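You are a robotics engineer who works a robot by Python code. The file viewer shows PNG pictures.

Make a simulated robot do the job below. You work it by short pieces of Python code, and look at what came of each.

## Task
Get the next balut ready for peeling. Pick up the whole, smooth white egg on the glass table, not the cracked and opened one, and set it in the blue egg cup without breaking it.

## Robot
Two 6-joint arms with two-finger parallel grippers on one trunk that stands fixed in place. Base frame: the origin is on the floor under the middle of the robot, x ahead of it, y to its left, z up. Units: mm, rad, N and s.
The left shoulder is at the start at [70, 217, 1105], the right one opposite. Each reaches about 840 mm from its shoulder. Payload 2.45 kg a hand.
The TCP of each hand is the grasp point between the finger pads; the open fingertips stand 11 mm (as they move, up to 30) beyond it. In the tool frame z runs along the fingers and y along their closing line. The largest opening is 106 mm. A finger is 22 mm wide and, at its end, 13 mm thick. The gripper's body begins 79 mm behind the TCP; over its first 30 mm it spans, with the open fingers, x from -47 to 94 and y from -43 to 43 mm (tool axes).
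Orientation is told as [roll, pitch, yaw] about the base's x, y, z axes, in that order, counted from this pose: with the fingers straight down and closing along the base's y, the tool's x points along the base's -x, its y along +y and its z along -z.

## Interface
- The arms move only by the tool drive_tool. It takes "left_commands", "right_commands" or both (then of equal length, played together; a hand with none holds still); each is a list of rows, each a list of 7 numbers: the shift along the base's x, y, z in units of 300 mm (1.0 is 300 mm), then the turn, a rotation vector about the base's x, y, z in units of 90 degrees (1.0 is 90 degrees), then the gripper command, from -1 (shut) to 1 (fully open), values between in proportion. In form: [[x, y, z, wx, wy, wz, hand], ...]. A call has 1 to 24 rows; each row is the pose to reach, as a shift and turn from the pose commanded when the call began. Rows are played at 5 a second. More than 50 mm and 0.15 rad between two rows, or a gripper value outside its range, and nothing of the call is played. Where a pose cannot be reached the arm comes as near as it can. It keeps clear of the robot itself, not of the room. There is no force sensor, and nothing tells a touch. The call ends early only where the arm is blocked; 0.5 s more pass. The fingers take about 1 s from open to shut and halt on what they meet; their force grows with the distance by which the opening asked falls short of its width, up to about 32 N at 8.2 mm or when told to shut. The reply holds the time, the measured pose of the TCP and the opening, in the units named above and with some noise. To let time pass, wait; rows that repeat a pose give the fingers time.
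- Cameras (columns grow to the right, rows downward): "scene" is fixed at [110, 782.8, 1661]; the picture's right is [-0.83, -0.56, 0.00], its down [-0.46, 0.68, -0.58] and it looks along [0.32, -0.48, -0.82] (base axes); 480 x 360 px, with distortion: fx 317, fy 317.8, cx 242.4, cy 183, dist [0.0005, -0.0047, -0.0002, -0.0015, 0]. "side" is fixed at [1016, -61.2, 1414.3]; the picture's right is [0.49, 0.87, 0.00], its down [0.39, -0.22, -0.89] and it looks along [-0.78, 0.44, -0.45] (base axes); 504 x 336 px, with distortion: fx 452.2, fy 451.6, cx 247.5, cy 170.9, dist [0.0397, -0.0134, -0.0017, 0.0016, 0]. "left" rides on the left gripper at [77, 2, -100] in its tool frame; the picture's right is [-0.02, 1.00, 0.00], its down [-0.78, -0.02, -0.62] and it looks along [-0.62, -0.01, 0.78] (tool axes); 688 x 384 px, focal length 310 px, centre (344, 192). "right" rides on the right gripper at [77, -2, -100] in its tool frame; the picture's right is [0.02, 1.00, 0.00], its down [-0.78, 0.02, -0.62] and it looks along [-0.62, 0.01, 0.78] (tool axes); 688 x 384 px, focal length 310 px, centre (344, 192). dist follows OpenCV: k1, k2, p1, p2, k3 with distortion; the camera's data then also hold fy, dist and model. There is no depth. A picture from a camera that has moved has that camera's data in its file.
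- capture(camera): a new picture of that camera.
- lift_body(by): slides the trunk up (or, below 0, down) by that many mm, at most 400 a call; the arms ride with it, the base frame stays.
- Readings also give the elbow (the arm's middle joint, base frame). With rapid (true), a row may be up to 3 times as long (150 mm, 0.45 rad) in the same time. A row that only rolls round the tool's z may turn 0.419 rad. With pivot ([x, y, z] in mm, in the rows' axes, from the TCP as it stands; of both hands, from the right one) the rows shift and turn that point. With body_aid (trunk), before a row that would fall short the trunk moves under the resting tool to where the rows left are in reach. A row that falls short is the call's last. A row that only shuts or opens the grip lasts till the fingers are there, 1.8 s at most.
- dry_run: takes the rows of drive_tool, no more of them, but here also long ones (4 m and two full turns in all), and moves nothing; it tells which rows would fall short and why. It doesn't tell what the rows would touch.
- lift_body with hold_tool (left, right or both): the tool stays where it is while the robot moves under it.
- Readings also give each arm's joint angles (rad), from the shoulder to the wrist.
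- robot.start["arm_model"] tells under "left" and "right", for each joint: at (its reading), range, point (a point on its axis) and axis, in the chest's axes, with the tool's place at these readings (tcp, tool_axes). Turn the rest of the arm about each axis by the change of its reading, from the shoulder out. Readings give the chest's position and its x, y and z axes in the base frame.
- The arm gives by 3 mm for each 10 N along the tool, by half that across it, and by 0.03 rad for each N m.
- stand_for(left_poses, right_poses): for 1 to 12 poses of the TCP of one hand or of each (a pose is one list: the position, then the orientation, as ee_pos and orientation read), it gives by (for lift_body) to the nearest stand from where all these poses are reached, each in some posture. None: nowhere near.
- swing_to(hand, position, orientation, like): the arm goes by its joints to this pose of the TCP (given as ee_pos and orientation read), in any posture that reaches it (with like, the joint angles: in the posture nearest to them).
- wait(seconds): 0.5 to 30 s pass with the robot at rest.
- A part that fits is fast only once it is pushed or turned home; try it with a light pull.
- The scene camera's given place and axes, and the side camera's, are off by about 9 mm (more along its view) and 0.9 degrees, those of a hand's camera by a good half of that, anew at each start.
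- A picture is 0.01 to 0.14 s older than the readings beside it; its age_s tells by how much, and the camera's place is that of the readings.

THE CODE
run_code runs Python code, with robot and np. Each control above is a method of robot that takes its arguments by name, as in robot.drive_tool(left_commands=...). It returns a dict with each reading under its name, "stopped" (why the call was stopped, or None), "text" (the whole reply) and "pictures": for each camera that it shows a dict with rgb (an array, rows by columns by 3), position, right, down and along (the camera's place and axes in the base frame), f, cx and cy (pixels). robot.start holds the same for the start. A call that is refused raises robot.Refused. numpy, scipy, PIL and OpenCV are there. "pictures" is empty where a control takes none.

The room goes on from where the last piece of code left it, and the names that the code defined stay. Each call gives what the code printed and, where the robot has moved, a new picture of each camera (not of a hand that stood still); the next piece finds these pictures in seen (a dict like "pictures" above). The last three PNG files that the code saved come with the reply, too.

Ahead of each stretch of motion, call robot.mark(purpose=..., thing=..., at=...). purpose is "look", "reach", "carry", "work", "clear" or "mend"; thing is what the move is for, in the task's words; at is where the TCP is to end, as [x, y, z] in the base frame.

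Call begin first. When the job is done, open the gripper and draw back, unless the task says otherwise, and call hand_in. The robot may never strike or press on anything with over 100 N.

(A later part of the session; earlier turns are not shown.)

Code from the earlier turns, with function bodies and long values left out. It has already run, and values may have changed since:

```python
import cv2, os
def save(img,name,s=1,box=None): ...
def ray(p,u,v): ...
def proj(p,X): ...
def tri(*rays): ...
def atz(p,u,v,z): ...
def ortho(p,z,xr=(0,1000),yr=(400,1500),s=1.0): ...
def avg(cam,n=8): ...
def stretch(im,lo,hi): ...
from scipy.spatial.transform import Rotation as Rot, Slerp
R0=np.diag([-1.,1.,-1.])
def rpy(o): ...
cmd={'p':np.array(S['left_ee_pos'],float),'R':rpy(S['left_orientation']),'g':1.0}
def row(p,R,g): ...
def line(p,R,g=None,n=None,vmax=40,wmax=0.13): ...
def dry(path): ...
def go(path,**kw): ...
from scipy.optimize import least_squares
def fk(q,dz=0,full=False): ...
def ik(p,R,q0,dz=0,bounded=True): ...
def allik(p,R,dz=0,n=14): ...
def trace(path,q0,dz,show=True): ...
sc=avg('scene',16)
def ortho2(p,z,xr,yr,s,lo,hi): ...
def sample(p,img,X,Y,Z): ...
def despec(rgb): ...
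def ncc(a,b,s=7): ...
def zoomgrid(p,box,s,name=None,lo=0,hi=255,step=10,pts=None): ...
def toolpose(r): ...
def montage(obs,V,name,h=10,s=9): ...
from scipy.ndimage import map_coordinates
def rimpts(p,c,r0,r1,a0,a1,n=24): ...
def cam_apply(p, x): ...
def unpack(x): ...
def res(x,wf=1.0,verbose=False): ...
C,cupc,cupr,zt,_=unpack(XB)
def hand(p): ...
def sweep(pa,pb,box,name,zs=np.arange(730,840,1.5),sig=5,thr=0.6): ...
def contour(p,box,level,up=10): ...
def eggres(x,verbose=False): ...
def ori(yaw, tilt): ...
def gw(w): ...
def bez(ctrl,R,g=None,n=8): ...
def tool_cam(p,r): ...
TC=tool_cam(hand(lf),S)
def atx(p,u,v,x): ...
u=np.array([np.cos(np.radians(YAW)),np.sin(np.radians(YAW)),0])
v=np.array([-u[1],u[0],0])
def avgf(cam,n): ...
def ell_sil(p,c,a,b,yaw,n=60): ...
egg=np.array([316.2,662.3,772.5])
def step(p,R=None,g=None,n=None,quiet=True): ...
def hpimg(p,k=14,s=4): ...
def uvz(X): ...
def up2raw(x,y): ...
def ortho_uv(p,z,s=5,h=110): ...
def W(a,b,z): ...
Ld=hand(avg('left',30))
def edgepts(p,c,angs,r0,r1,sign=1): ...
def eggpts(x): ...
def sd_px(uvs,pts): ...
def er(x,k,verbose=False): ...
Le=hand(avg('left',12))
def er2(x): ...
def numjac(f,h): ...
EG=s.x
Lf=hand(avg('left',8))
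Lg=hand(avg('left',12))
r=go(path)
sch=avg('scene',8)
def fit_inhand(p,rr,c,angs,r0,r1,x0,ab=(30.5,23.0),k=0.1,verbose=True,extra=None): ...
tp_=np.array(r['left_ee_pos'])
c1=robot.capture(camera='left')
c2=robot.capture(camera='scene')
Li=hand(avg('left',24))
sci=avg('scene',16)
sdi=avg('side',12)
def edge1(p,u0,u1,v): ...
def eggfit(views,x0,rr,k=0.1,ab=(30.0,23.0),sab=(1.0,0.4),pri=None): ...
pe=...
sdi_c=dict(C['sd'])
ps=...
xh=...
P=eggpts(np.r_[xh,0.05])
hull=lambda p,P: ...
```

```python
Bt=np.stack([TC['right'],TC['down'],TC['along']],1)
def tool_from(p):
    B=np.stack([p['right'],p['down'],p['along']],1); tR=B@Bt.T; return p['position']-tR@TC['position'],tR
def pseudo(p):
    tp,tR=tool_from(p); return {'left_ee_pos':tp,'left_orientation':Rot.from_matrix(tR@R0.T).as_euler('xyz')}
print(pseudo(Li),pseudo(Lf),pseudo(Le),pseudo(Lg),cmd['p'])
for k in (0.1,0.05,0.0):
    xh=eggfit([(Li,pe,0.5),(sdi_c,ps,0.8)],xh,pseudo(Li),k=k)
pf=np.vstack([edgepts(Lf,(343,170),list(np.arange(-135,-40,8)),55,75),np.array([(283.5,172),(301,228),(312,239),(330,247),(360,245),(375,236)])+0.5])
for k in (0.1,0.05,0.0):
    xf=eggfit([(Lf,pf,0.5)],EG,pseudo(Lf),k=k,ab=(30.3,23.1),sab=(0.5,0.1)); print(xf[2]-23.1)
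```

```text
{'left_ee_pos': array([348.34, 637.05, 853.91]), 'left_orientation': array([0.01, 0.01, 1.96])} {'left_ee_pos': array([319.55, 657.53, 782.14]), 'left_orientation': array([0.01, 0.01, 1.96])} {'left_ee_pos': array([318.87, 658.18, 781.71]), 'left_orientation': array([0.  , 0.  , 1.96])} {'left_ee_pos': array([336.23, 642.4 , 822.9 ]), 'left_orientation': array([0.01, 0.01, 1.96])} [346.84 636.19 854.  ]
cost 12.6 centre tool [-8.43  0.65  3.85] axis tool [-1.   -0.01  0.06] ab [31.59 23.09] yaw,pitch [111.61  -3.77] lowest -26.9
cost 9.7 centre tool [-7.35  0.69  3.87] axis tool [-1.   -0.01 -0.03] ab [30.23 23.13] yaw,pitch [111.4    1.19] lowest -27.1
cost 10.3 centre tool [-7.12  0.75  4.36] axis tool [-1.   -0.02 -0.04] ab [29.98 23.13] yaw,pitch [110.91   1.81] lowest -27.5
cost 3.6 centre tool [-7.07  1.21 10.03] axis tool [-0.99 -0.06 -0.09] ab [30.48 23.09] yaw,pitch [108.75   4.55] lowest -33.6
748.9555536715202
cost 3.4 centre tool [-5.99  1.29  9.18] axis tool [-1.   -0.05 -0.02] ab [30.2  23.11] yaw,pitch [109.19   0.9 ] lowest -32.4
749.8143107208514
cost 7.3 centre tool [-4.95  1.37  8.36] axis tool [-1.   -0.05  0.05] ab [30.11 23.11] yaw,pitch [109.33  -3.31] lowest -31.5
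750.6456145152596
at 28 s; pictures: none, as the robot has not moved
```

```python
cmd['p']=np.array([347.5,636.6,854.0])
wp=[(-40,-16,849),(-44,-14,838),(-46,-13,823),(-46,-12,808),(-46,-12,796),(-46,-12,788),(-46,-12,783),(-46,-12,780.3),(-46,-12,779.7),(-46,-12,779.7)]
path=[(W(a,b,z),cmd['R'],cmd['g']) for a,b,z in wp]
d=dry(path)
robot.mark(purpose="mend",thing="whole white egg, with the plastic film caught in the grip",at=[float(x) for x in W(-46,-12,780)])
r=go(path); print(uvz(r['left_ee_pos']))
Lj=hand(avg('left',3)); print(pseudo(Lj))
zoomgrid(Lj,(200,40,500,340),4,'a.png',lo=10,hi=230,step=20)
```

```text
every row is in reach
clock: 29.9
left_ee_pos: [343.6, 625.5, 780.8]
left_orientation: [0.005, 0.006, 1.956]
left_grip_width: 45.5
left_joint angles: [-0.016, 0.935, 0.0, 0.96, 1.04, -1.21, 1.438]
left_elbow: [94.2, 456.0, 1128.9]
right_ee_pos: [606.7, 4.5, 1320.1]
right_orientation: [-0.002, 0.001, -0.001]
right_grip_width: 105.9
right_joint angles: [1.936, -0.361, 0.0, 0.091, 0.138, -2.0, 0.396]
right_elbow: [317.0, -111.6, 1434.2]
left joints allow a turn about the tool's z of: [4.363, -1.571]
trunk travel left (down, up): [-777.0, 163.0]
chest position: [3.5, 2.0, 1304.8]
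chest axes: [[1.0, 0.0, -0.0027], [0.0, 1.0, -0.0019], [0.0027, 0.0019, 1.0]]
[-45. -11. 781.]
{'left_ee_pos': array([345.07, 625.09, 779.51]), 'left_orientation': array([0.  , 0.  , 1.95])}
at 30 s; pictures: scene, left, side, a.png
```

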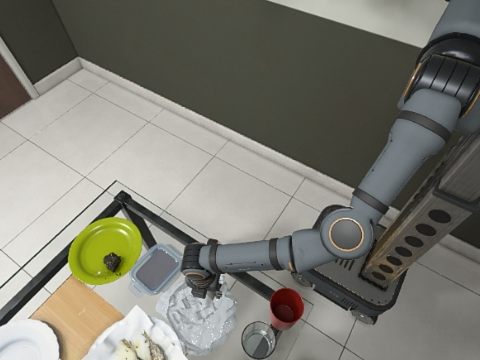

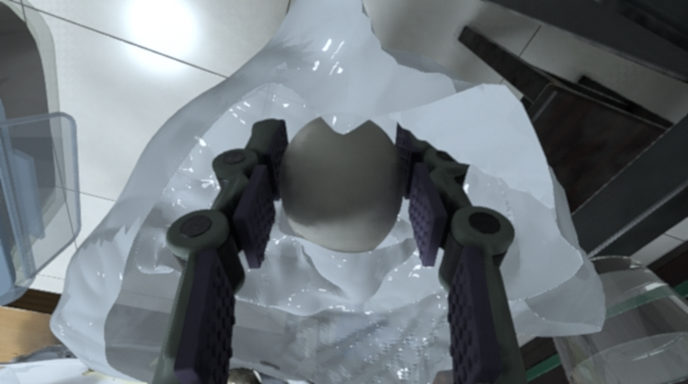

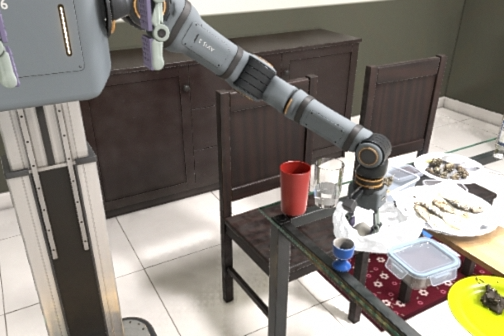

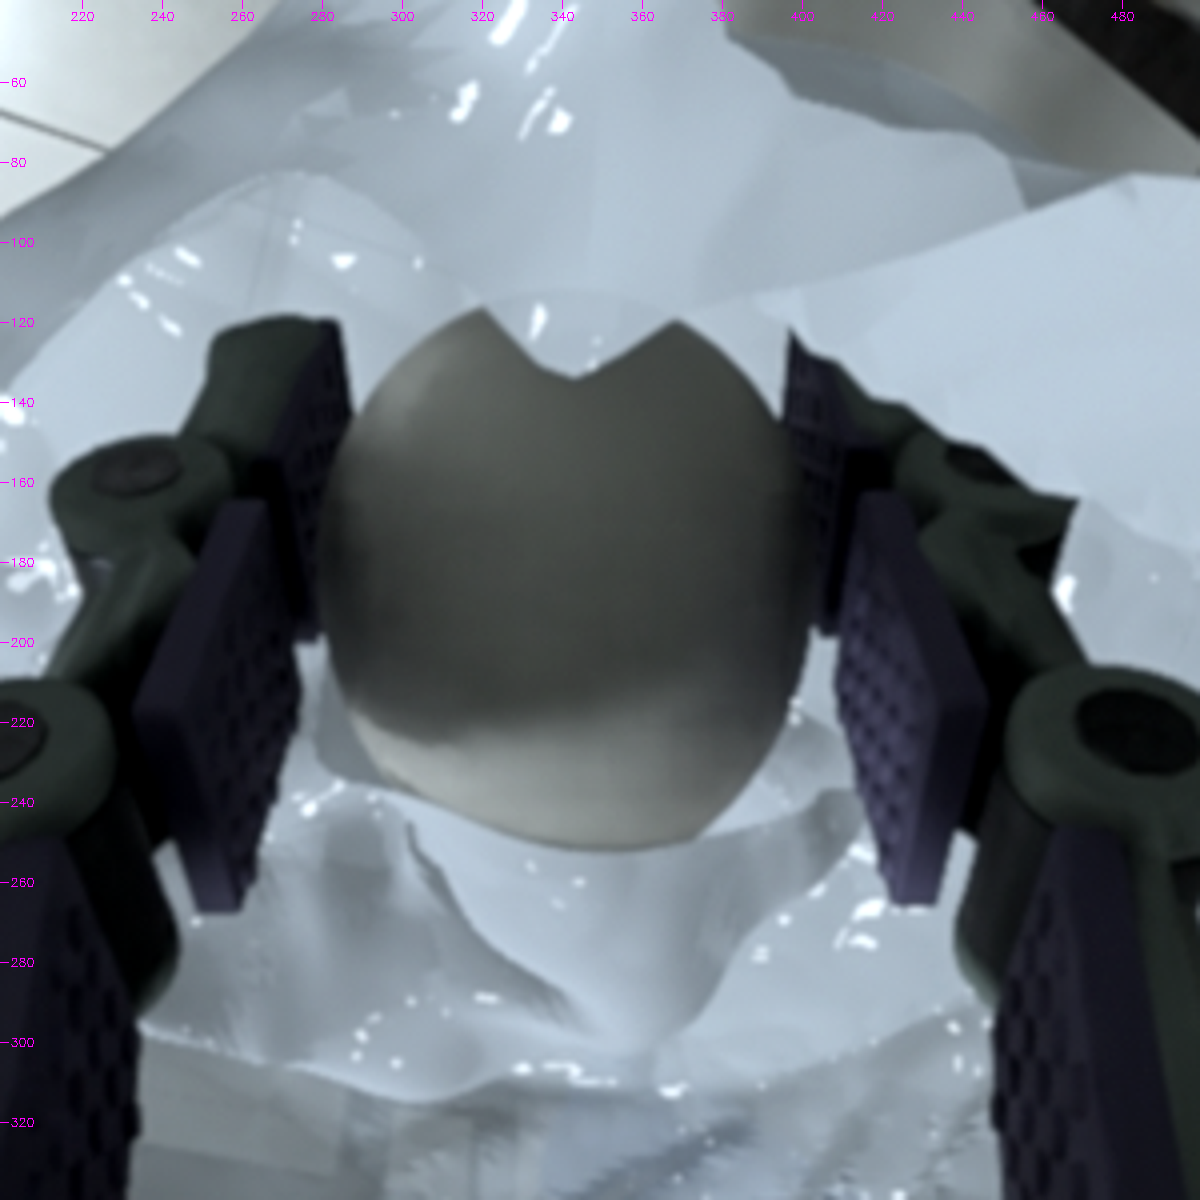

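```python
p_=cmd['p'].copy()
path=[(p_,cmd['R'],gw(49)),(p_,cmd['R'],gw(55)),(p_+[0,0,1.5],cmd['R'],gw(55)),(p_+[0,0,3],cmd['R'],gw(55))]
r=go(path); print(uvz(r['left_ee_pos']))
Lk=hand(avg('left',4)); print(pseudo(Lk))
zoomgrid(Lk,(200,40,500,340),4,'a.png',lo=10,hi=230,step=20)
```

```text
clock: 32.7
left_ee_pos: [344.6, 625.7, 781.0]
left_orientation: [0.005, 0.006, 1.956]
left_grip_width: 55.4
left_joint angles: [-0.017, 0.939, 0.0, 0.965, 1.042, -1.213, 1.443]
left_elbow: [98.0, 455.5, 1129.8]
right_ee_pos: [607.0, 4.9, 1320.1]
right_orientation: [-0.002, 0.003, -0.001]
right_grip_width: 105.9
right_joint angles: [1.936, -0.361, 0.0, 0.091, 0.138, -2.0, 0.396]
right_elbow: [317.0, -111.6, 1434.2]
left joints allow a turn about the tool's z of: [4.363, -1.571]
trunk travel left (down, up): [-777.0, 163.0]
chest position: [3.8, 2.5, 1304.7]
chest axes: [[1.0, 0.0, -0.0029], [0.0, 1.0, -0.0023], [0.0029, 0.0023, 1.0]]
[-45. -12. 781.]
{'left_ee_pos': array([346.76, 626.4 , 779.96]), 'left_orientation': array([0.01, 0.01, 1.96])}
at 33 s; pictures: scene, left, side, a.png
```

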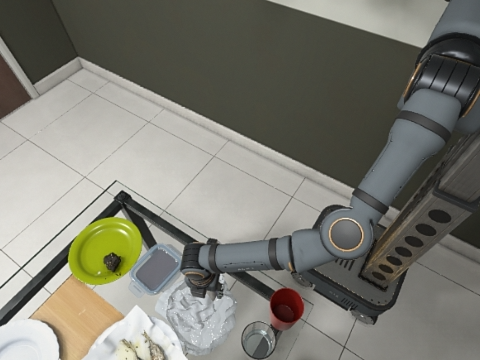

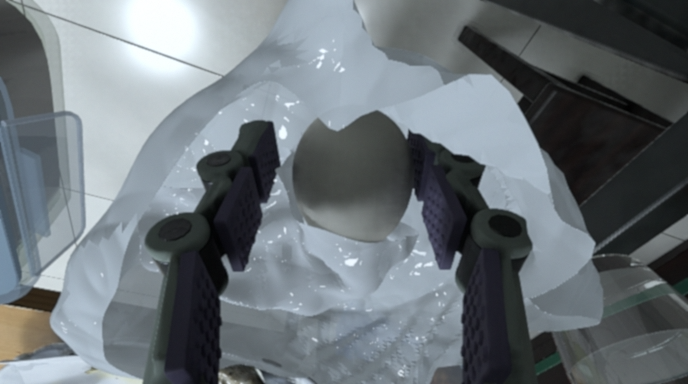

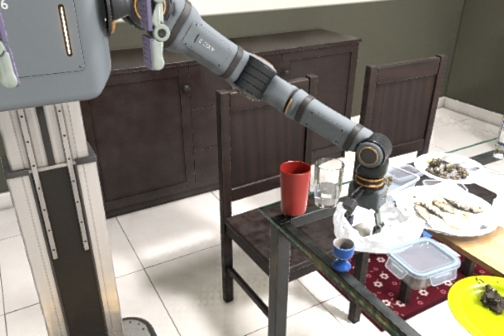

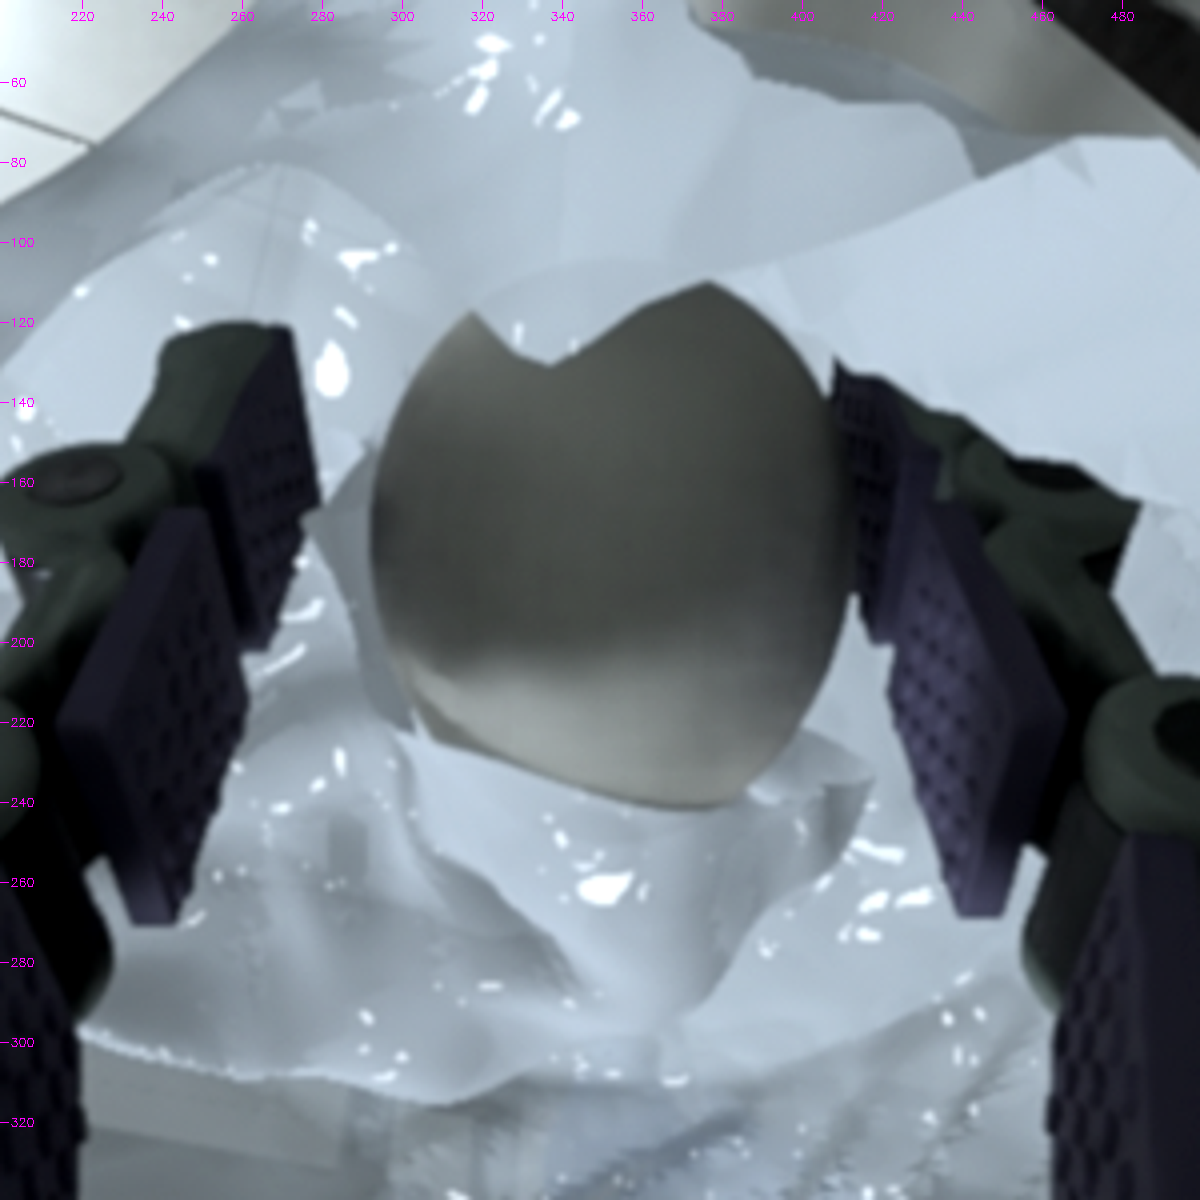

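```python
wp=[(-44.5,-9.5,782.7,52),(-39,-8.3,782.7,52),(-30,-8,782.7,52),(-21,-8,782.7,52),(-14,-8,782.7,52),(-12,-8,782.7,52)]
path=[(W(a,b,z),cmd['R'],gw(w)) for a,b,z,w in wp]
robot.mark(purpose="mend",thing="plastic film beside the egg",at=[float(x) for x in W(-12,-8,783)])
r=go(path); print(uvz(r['left_ee_pos']))
Ll=hand(avg('left',4)); print(pseudo(Ll))
zoomgrid(Ll,(200,0,500,320),4,'a.png',lo=10,hi=230,step=20)
```

```text
clock: 34.5
left_ee_pos: [327.5, 652.8, 783.5]
left_orientation: [0.005, 0.007, 1.956]
left_grip_width: 52.0
left_joint angles: [0.01, 0.96, 0.0, 0.85, 1.086, -1.194, 1.333]
left_elbow: [99.3, 460.9, 1136.3]
right_ee_pos: [607.1, 4.9, 1320.0]
right_orientation: [-0.002, 0.003, -0.001]
right_grip_width: 105.9
right_joint angles: [1.936, -0.36, 0.0, 0.091, 0.138, -2.0, 0.396]
right_elbow: [317.0, -111.6, 1434.2]
left joints allow a turn about the tool's z of: [4.189, -1.571]
trunk travel left (down, up): [-777.0, 163.0]
chest position: [3.8, 2.6, 1304.7]
chest axes: [[1.0, 0.0, -0.0029], [0.0, 1.0, -0.0023], [0.0029, 0.0023, 1.0]]
[-13.  -7. 784.]
{'left_ee_pos': array([329.31, 654.7 , 782.05]), 'left_orientation': array([0.01, 0.01, 1.96])}
at 35 s; pictures: scene, left, side, a.png
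```

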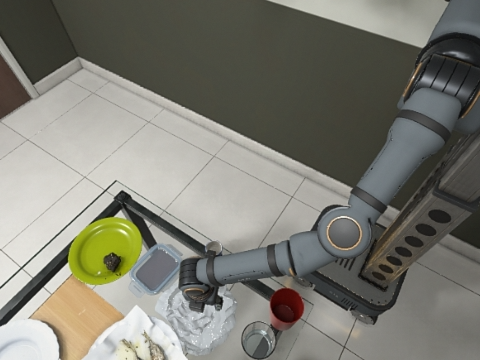

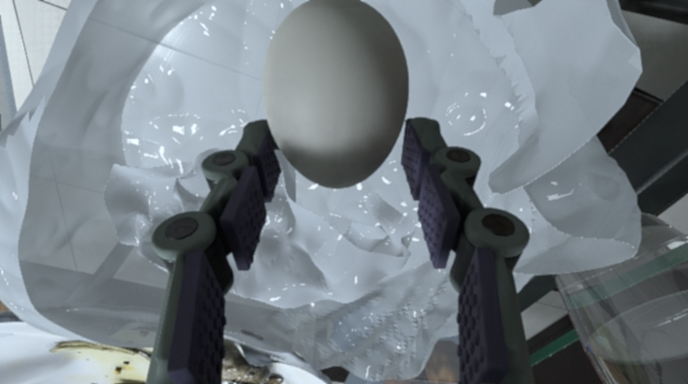

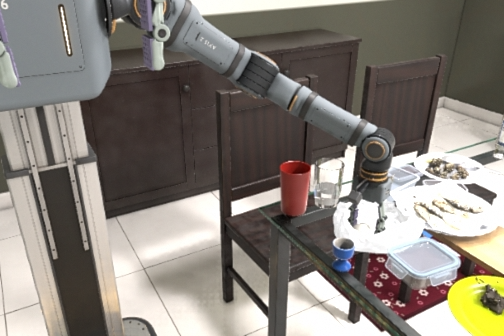

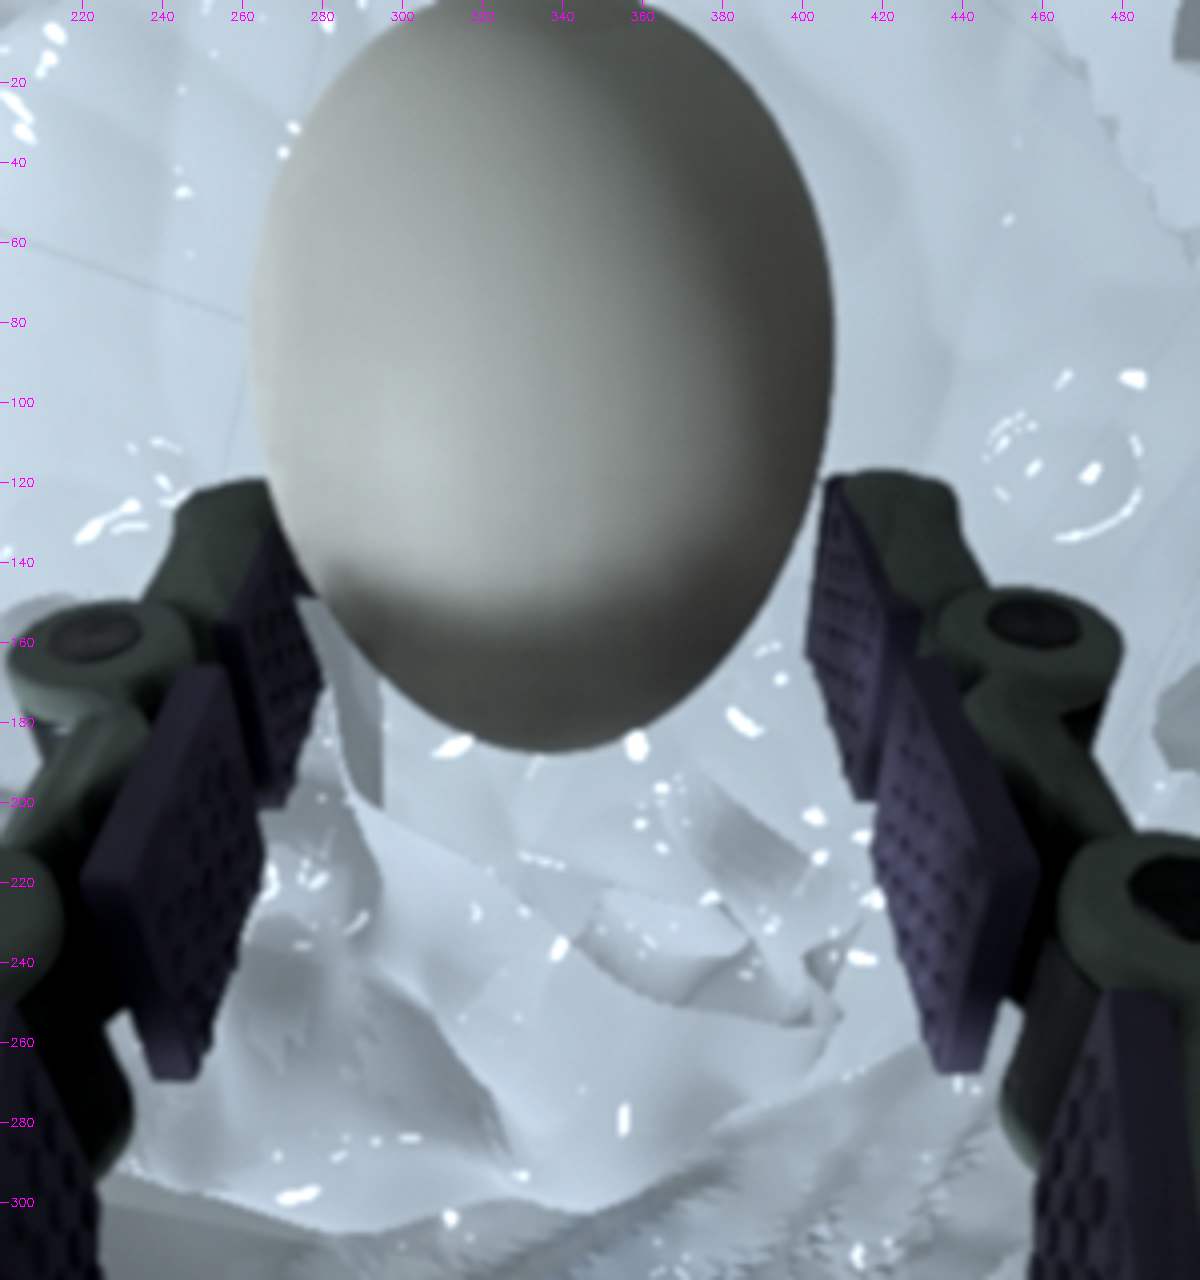

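```python
Ll=hand(avg('left',16))
def edgepts_col(p,c,angs,r0,r1):
    im=p['rgb'].astype(np.float32); out=[]
    ch=cv2.GaussianBlur((im[...,2]-im[...,0])*3+im.mean(2)*0.7,(0,0),0.6)
    for a in np.radians(angs):
        r_e=1/np.sqrt((np.cos(a)/r0)**2+(np.sin(a)/r1)**2); rr=np.arange(r_e-7,r_e+7,0.1); uu=c[0]+rr*np.cos(a); vv=c[1]+rr*np.sin(a)
        if vv.min()<2: continue
        s=map_coordinates(ch,[vv-0.5,uu-0.5],order=3); k=np.gradient(s).argmax(); out.append((uu[k],vv[k]))
    return np.array(out)
pl=edgepts_col(Ll,(335.5,90),list(np.arange(-200,122,7)),73,97)
rl=pseudo(Ll)
for k in (-0.05,0.0,0.04,0.08,0.12):
    xl=eggfit([(Ll,pl,0.4)],np.r_[W(-42,-10,773),30.2,23.1,np.radians(112),0.001],rl,k=k,ab=(30.2,23.1),sab=(1.5,0.15),pri=lambda x,P:[(x[6]+0.5*k)/0.06])
    d_=xl[:3]-np.r_[egg[:2],0]; print('  k',k,d_@u,d_@v,xl[2])
zoomgrid(Ll,(240,0,440,220),5,'a.png',lo=10,hi=230,step=20,pts=pl-0.5)
```

```text
cost 67.6 centre tool [27.51 -0.2   8.52] axis tool [-0.99 -0.05  0.13] ab [31.22 23.09] yaw,pitch [108.91  -7.97] lowest -31.8
  k -0.05 -39.682589049378535 -8.759671992785009 773.7056778024695
cost 39.2 centre tool [27.08 -0.17  8.93] axis tool [-1.   -0.04  0.02] ab [30.61 23.09] yaw,pitch [109.56  -1.5 ] lowest -31.8
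  k 0.0 -39.25123535418735 -8.738512848400504 773.2935378988362
cost 17.6 centre tool [26.85 -0.12  9.28] axis tool [-1.   -0.03 -0.1 ] ab [30.19 23.1 ] yaw,pitch [110.24   5.07] lowest -32.4
  k 0.04 -39.026813357857485 -8.686975665360276 772.9426022789721
cost 4.5 centre tool [25.81 -0.11  9.82] axis tool [-1.   -0.02 -0.03] ab [30.82 23.09] yaw,pitch [110.67   1.28] lowest -32.9
  k 0.08 -37.987002539748445 -8.685328719880923 772.4002367729818
cost 5.9 centre tool [23.94 -0.13 10.9 ] axis tool [-0.99 -0.02  0.14] ab [32.75 23.08] yaw,pitch [110.83  -8.28] lowest -33.7
  k 0.12 -36.12104457079266 -8.729068731451674 771.3088094260889
at 35 s; pictures: a.png
```

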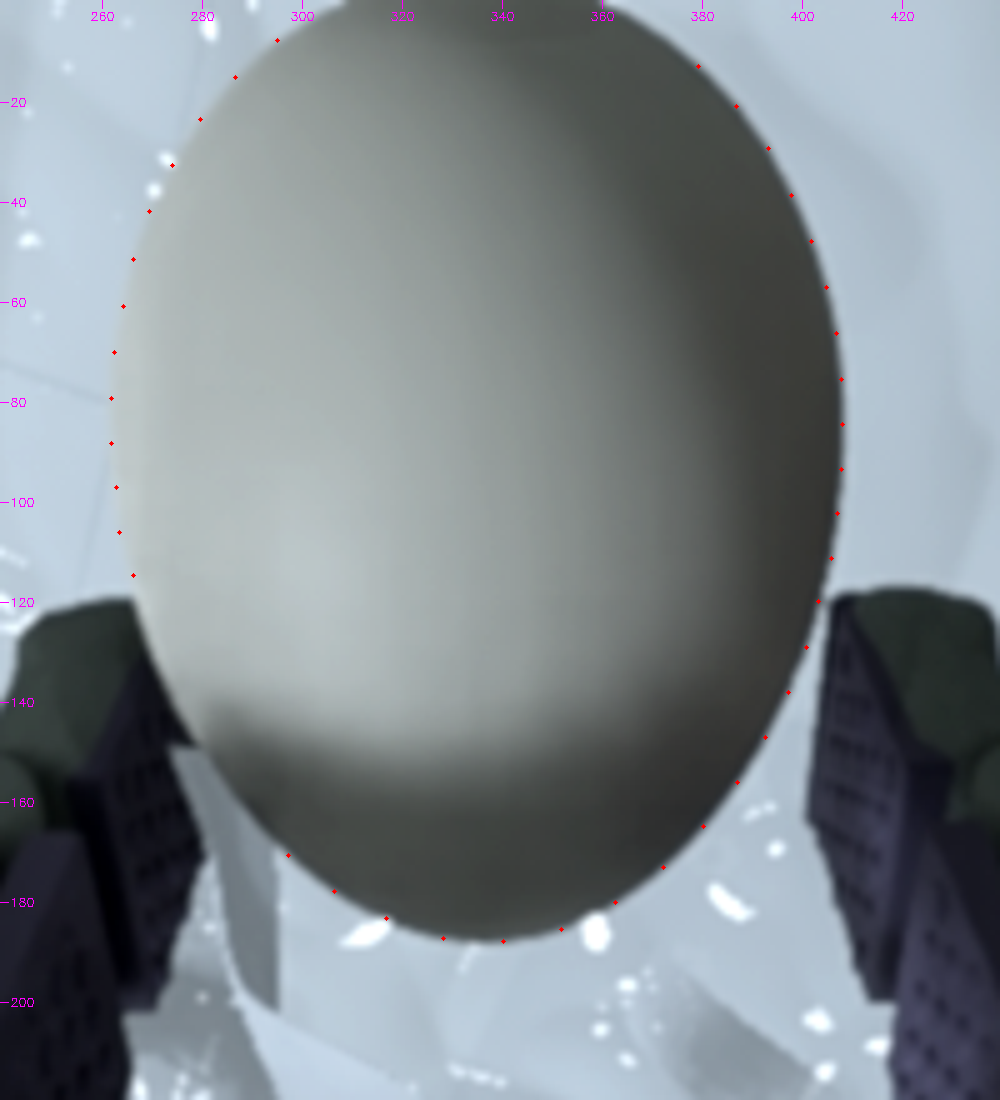

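```python
cmd['p']=np.array(rl['left_ee_pos'])*0.5+cmd['p']*0.5
wp=[(-14,-8.5,783,56),(-21,-8.6,783,56),(-30,-8.7,783,56),(-38,-8.7,783,56),(-42.5,-8.7,783,56),(-43.5,-8.7,783,56)]
path=[(W(a,b,z),ori(111,0),gw(w)) for a,b,z,w in wp]
robot.mark(purpose="reach",thing="whole white egg",at=[float(x) for x in W(-43.5,-8.7,783)])
r=go(path); print(uvz(r['left_ee_pos']))
Lm=hand(avg('left',4)); print(pseudo(Lm),uvz(pseudo(Lm)['left_ee_pos']))
zoomgrid(Lm,(200,40,500,340),4,'a.png',lo=10,hi=230,step=20)
```

```text
clock: 36.1
left_ee_pos: [339.4, 624.6, 783.3]
left_orientation: [0.0, 0.006, 1.941]
left_grip_width: 55.9
left_joint angles: [-0.065, 0.96, 0.0, 0.998, 1.075, -1.196, 1.443]
left_elbow: [88.0, 461.6, 1135.2]
right_ee_pos: [606.8, 4.9, 1320.0]
right_orientation: [-0.002, 0.003, -0.001]
right_grip_width: 105.9
right_joint angles: [1.934, -0.361, 0.0, 0.091, 0.138, -2.0, 0.396]
right_elbow: [317.0, -111.6, 1434.2]
left joints allow a turn about the tool's z of: [4.363, -1.571]
trunk travel left (down, up): [-777.0, 163.0]
chest position: [3.7, 2.5, 1304.7]
chest axes: [[1.0, 0.0, -0.0028], [0.0, 1.0, -0.0022], [0.0028, 0.0022, 1.0]]
[-44.  -7. 783.]
{'left_ee_pos': array([341.33, 626.02, 783.09]), 'left_orientation': array([-0.  ,  0.  ,  1.94])} [-43.  -9. 783.]
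at 36 s; pictures: scene, left, side, a.png
```

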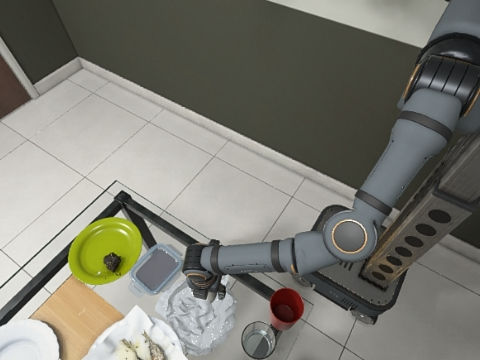

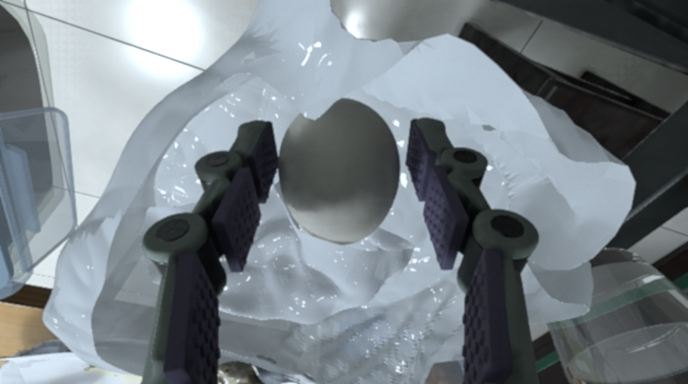

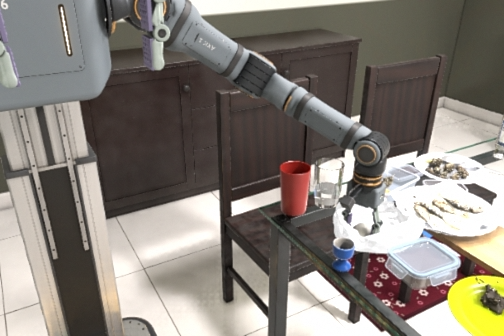

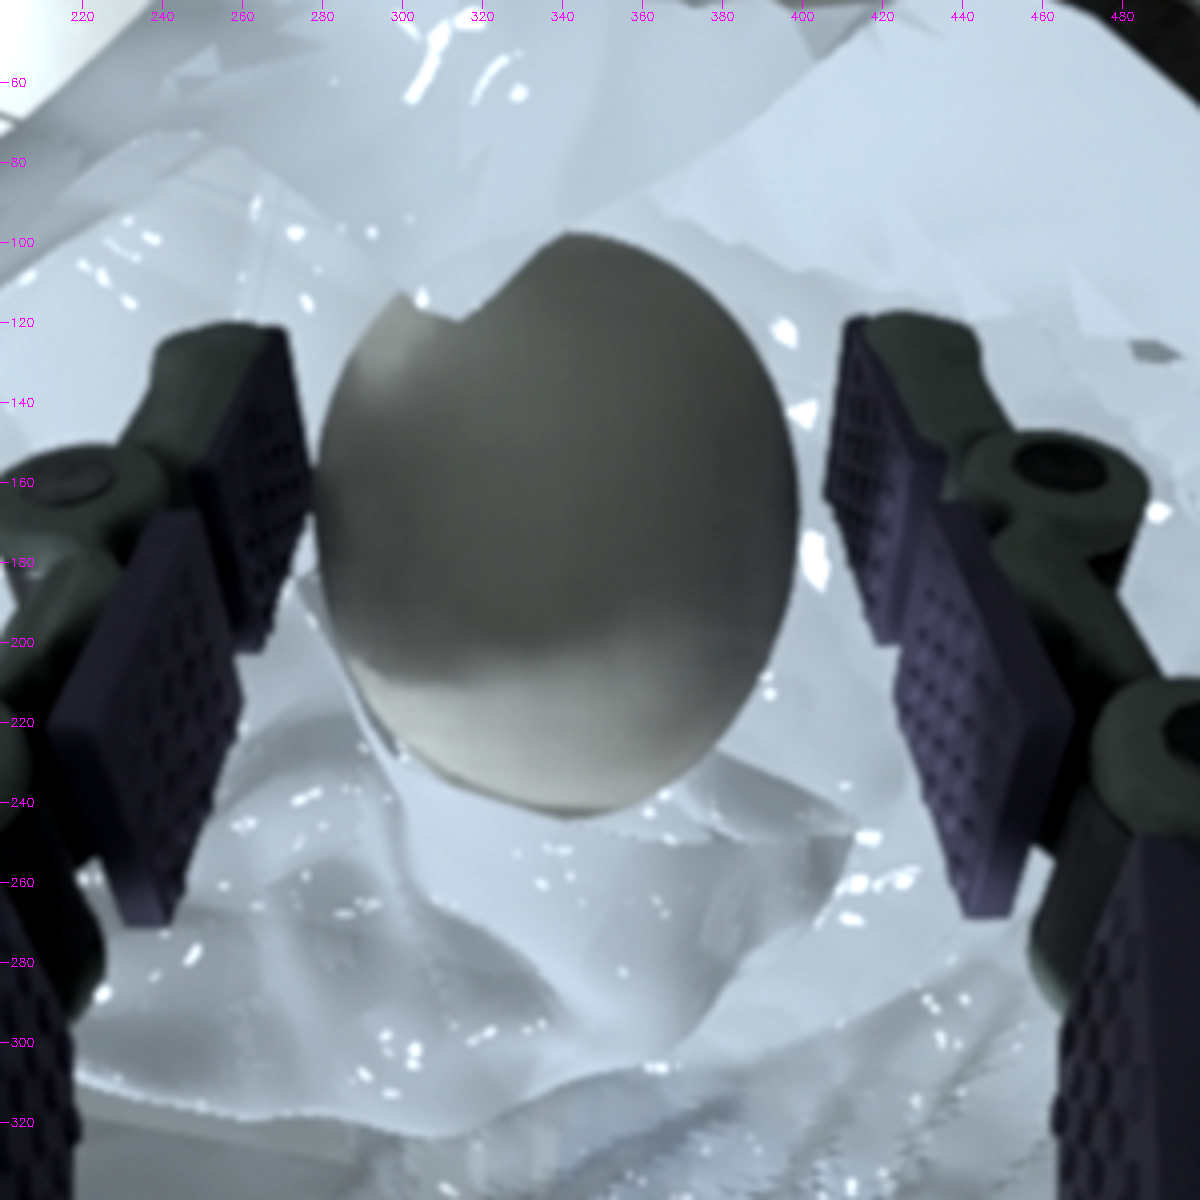

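```python
rm=pseudo(Lm)
pm=edgepts_col(Lm,(339.5,171),list(np.arange(-80,50,7))+list(np.arange(-165,-135,7))+[160,166],60,73)
xm=eggfit([(Lm,pm,0.4)],xl,rm,k=0.09,ab=(31,23.1),sab=(0.3,0.1),pri=lambda x,P:[(x[6]+0.02)/0.05])
d_=xm[:3]-np.r_[egg[:2],0]; ue,ve=d_@u,d_@v; print(ue,ve,xm[2])
cmd['p']=np.array(rm['left_ee_pos'])*0.5+cmd['p']*0.5
vg=ve-0.6
wp=[(ue-10,vg,784,52),(ue-12.5,vg,784,48.5),(ue-12.5,vg,784,48.5),(ue-9,vg,784,48.5),(ue-7,vg,784,48.5),(ue-7,vg,784,44),(ue-7,vg,784,44)]
path=[(W(a,b,z),ori(111,0),gw(w)) for a,b,z,w in wp]
r=go(path); print(uvz(r['left_ee_pos']))
Ln=hand(avg('left',4)); print(pseudo(Ln),uvz(pseudo(Ln)['left_ee_pos']))
zoomgrid(Ln,(220,60,460,300),5,'a.png',lo=10,hi=230,step=20)
```

```text
cost 2.0 centre tool [-4.88  0.01 10.34] axis tool [-1. -0.  0.] ab [31.13 23.08] yaw,pitch [110.86  -0.35] lowest -33.5
-38.377315442898116 -9.123149739368552 772.7337385588727
clock: 38.1
left_ee_pos: [342.4, 624.2, 785.8]
left_orientation: [0.002, 0.008, 1.939]
left_grip_width: 46.1
left_joint angles: [-0.049, 0.955, 0.0, 0.995, 1.066, -1.208, 1.442]
left_elbow: [90.9, 461.2, 1135.5]
right_ee_pos: [606.9, 4.6, 1320.1]
right_orientation: [-0.002, 0.003, -0.001]
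right_grip_width: 105.9
right_joint angles: [1.936, -0.361, 0.0, 0.091, 0.138, -2.0, 0.396]
right_elbow: [317.0, -111.6, 1434.2]
left joints allow a turn about the tool's z of: [4.363, -1.571]
trunk travel left (down, up): [-777.0, 163.0]
chest position: [3.7, 2.2, 1304.8]
chest axes: [[1.0, 0.0, -0.0028], [0.0, 1.0, -0.002], [0.0028, 0.002, 1.0]]
[-45.  -9. 786.]
{'left_ee_pos': array([343.9 , 624.43, 783.82]), 'left_orientation': array([0.  , 0.01, 1.94])} [-46. -11. 784.]
at 38 s; pictures: scene, left, side, a.png
```

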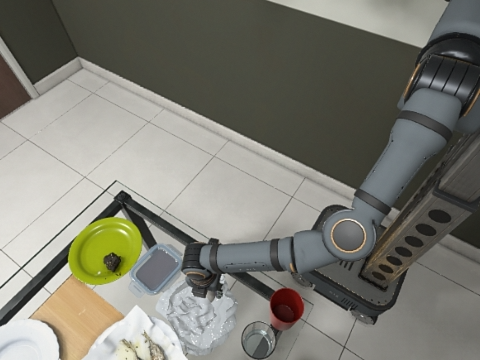

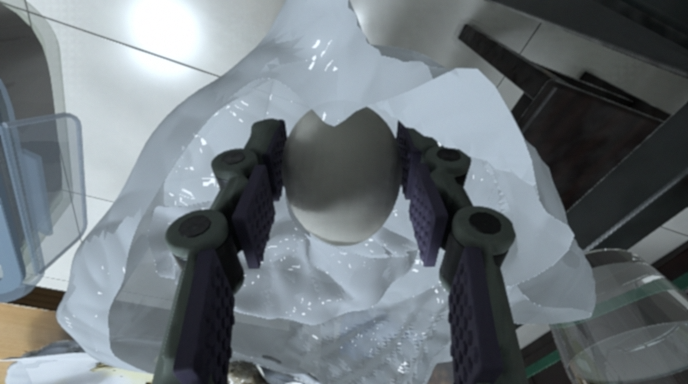

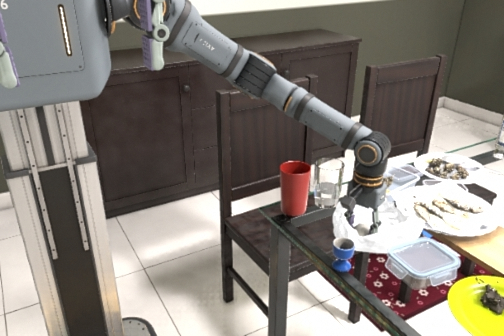

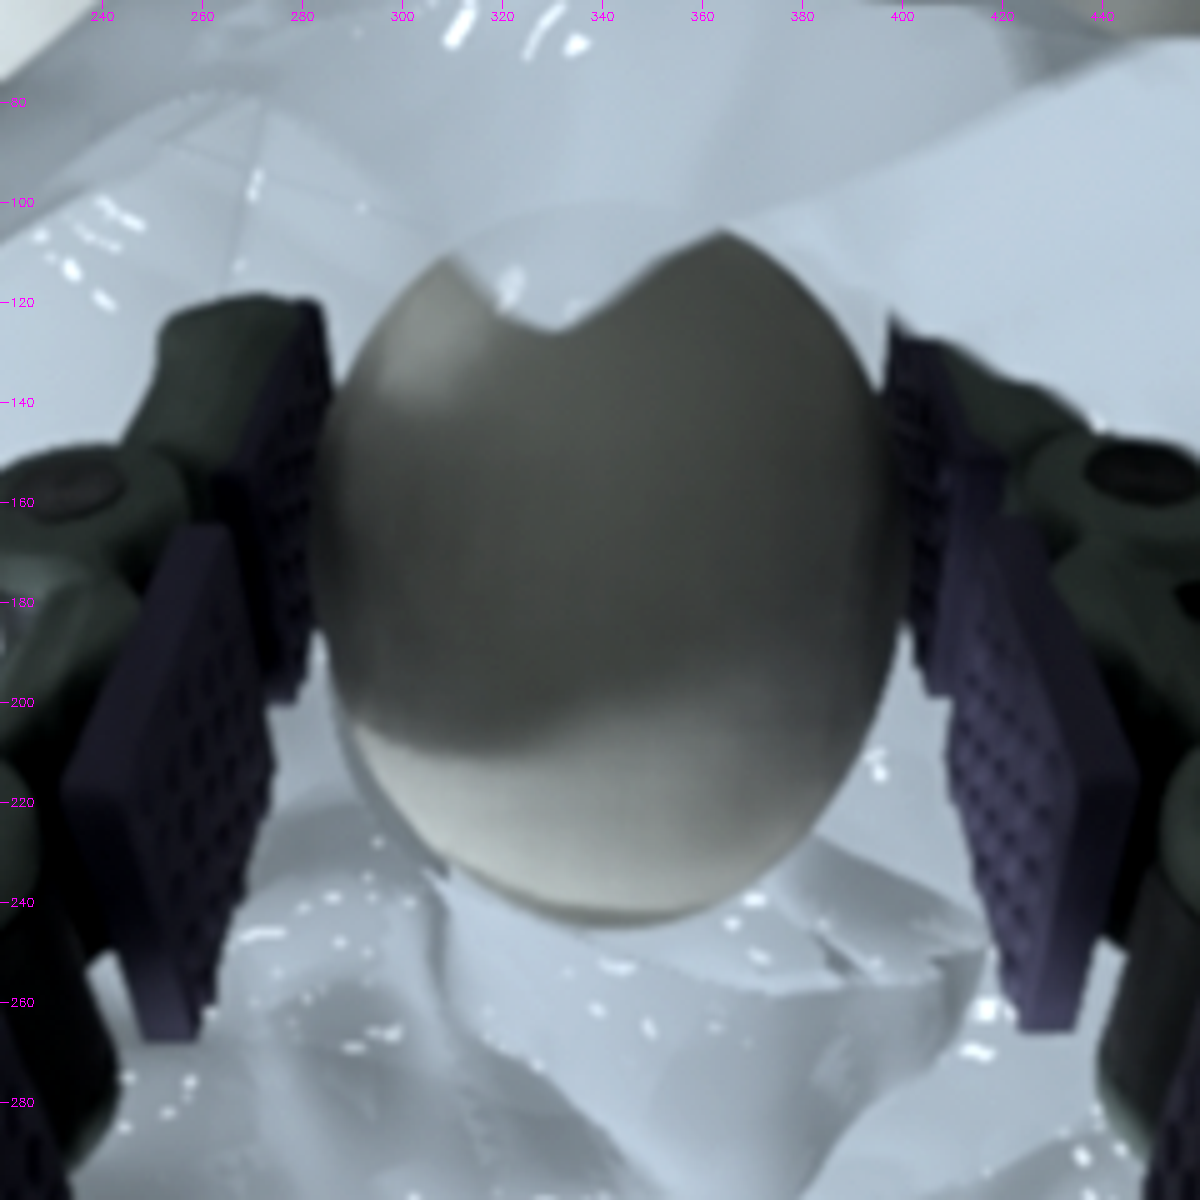

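```python
a0=ue-7
wp=[(a0,vg,787),(a0+1,vg,793),(a0+2,vg-1,802),(a0+3,vg-2,813),(a0+3,vg-3,823),(a0+3,vg-4,829)]
path=[(W(a,b,z),cmd['R'],cmd['g']) for a,b,z in wp]
robot.mark(purpose="carry",thing="whole white egg",at=[393,517,828])
r=go(path); print(uvz(r['left_ee_pos']))
Lo=hand(avg('left',4)); print(pseudo(Lo),uvz(pseudo(Lo)['left_ee_pos'])); sco=avg('scene',4)
zoomgrid(Lo,(200,40,500,320),4,'a.png',lo=10,hi=230,step=20)
save(np.hstack([zoomgrid(sc,(150,255,250,360),7,lo=100,hi=225),zoomgrid(sco,(150,255,250,360),7,lo=100,hi=225)]),'c.png')
```

```text
clock: 40.0
left_ee_pos: [343.1, 627.2, 828.6]
left_orientation: [0.005, 0.007, 1.942]
left_grip_width: 46.1
left_joint angles: [-0.169, 1.103, 0.0, 1.136, 1.215, -1.223, 1.527]
left_elbow: [78.7, 480.9, 1168.1]
right_ee_pos: [607.0, 4.9, 1320.0]
right_orientation: [-0.002, 0.003, -0.001]
right_grip_width: 105.9
right_joint angles: [1.934, -0.36, 0.0, 0.091, 0.138, -2.0, 0.396]
right_elbow: [317.0, -111.6, 1434.2]
left joints allow a turn about the tool's z of: [4.538, -1.396]
trunk travel left (down, up): [-777.0, 163.0]
chest position: [3.8, 2.6, 1304.7]
chest axes: [[1.0, 0.0, -0.0029], [0.0, 1.0, -0.0023], [0.0029, 0.0023, 1.0]]
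[-43. -11. 829.]
{'left_ee_pos': array([344.3 , 629.56, 828.35]), 'left_orientation': array([0.  , 0.01, 1.94])} [-41. -13. 828.]
at 41 s; pictures: scene, left, side, a.png, c.png
```

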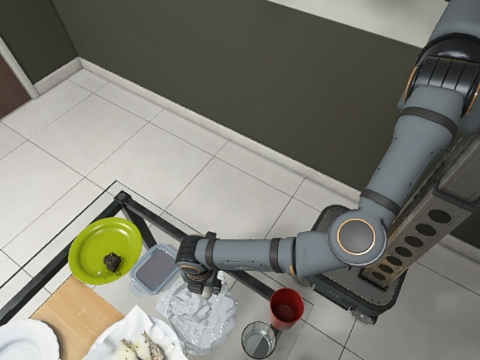

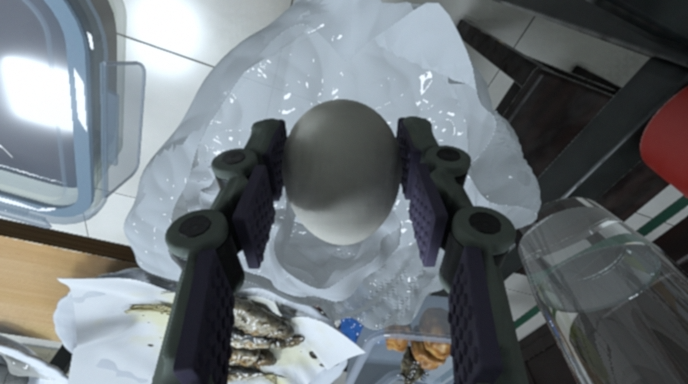

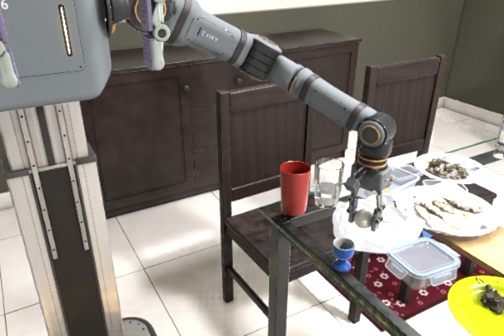

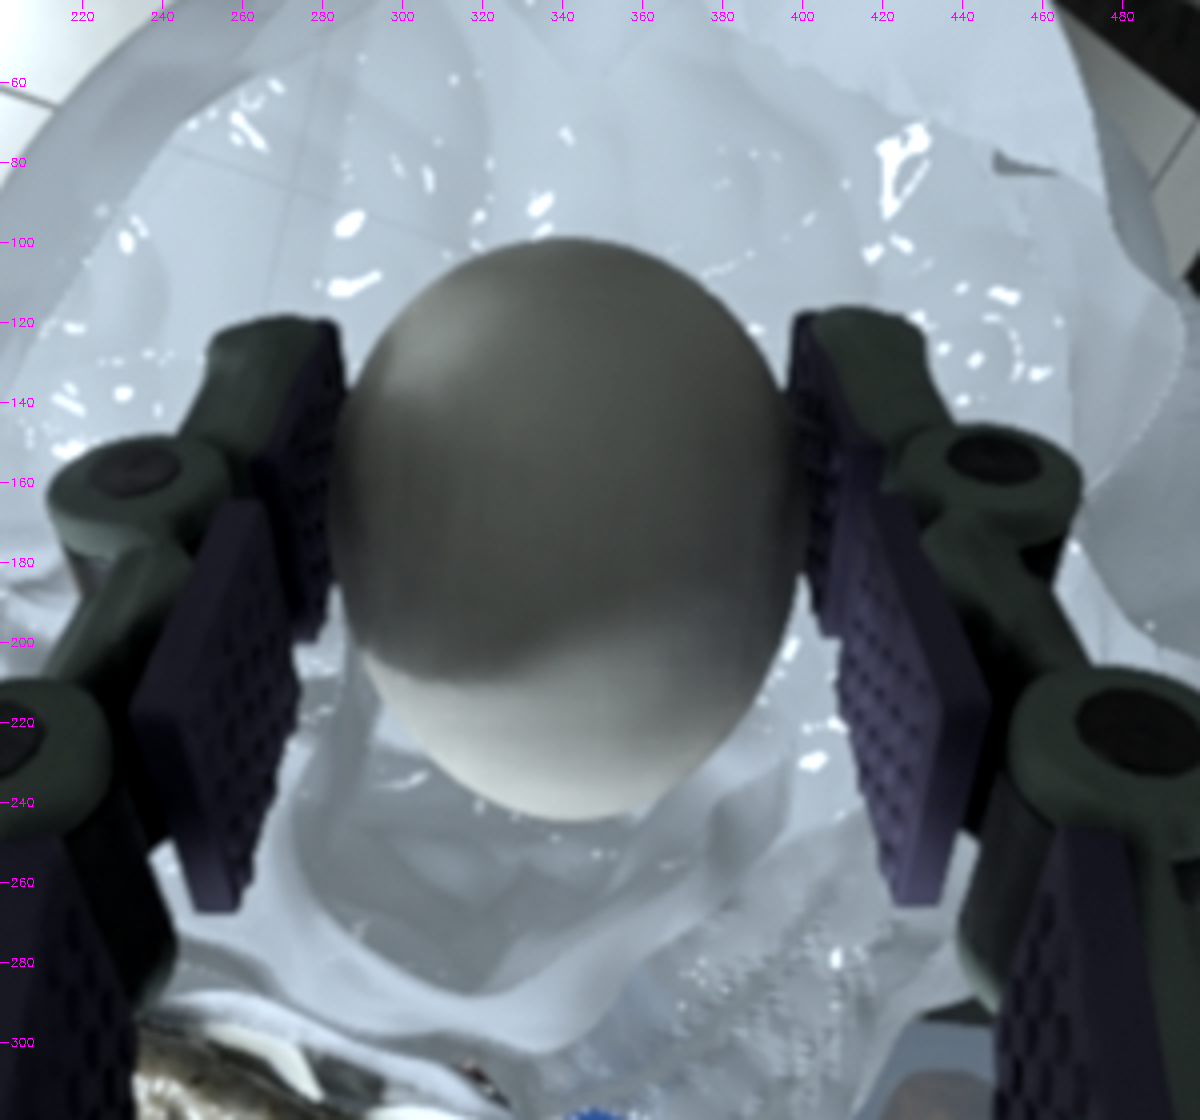

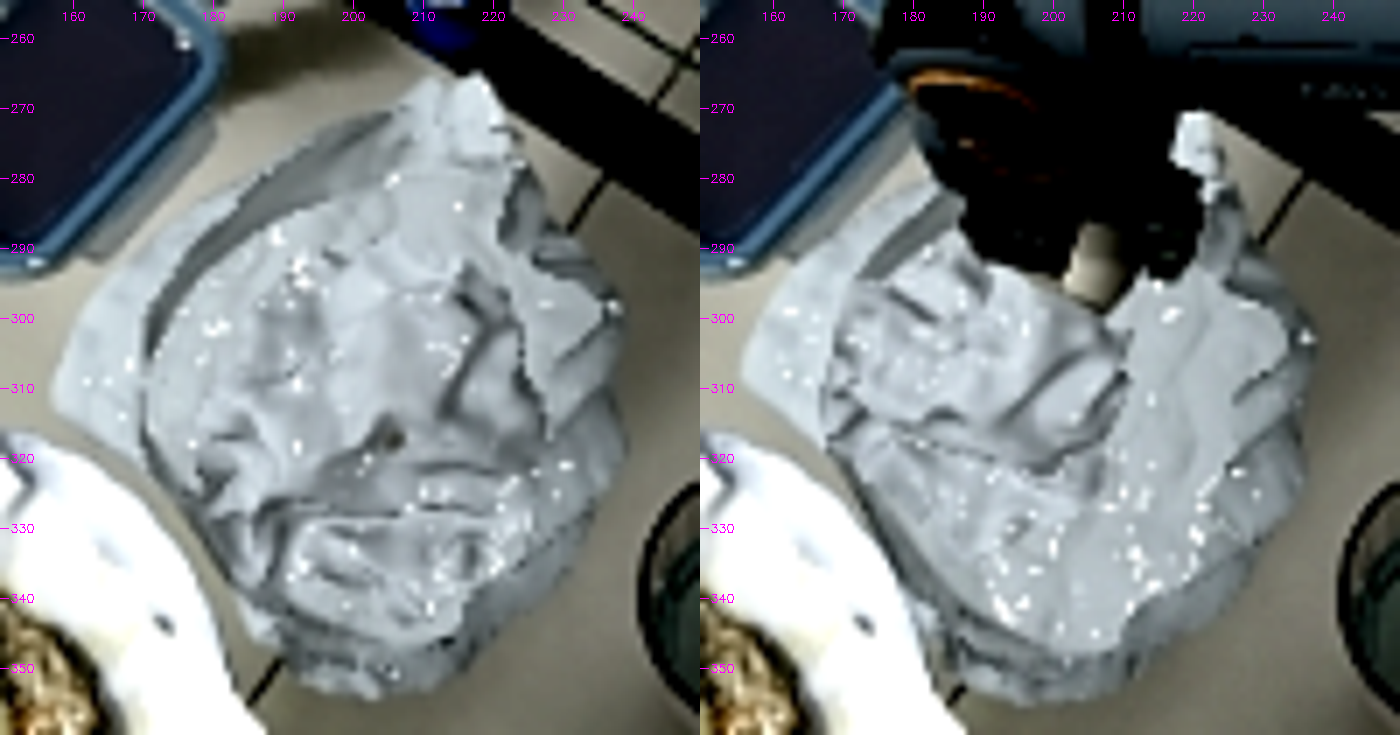

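```python
Lo=hand(avg('left',24)); sdo=avg('side',10); sco=avg('scene',12)
save(np.hstack([zoomgrid(Ln,(260,160,330,270),9,lo=90,hi=215),zoomgrid(Lo,(260,160,330,270),9,lo=90,hi=215)]),'a.png')
zoomgrid(sdo,(335,180,425,255),13,'b.png',lo=200,hi=255,step=10)
zoomgrid(sco,(160,270,240,345),14,'c.png',lo=110,hi=215,step=10)
```

```text
at 43 s; pictures: a.png, b.png, c.png
```

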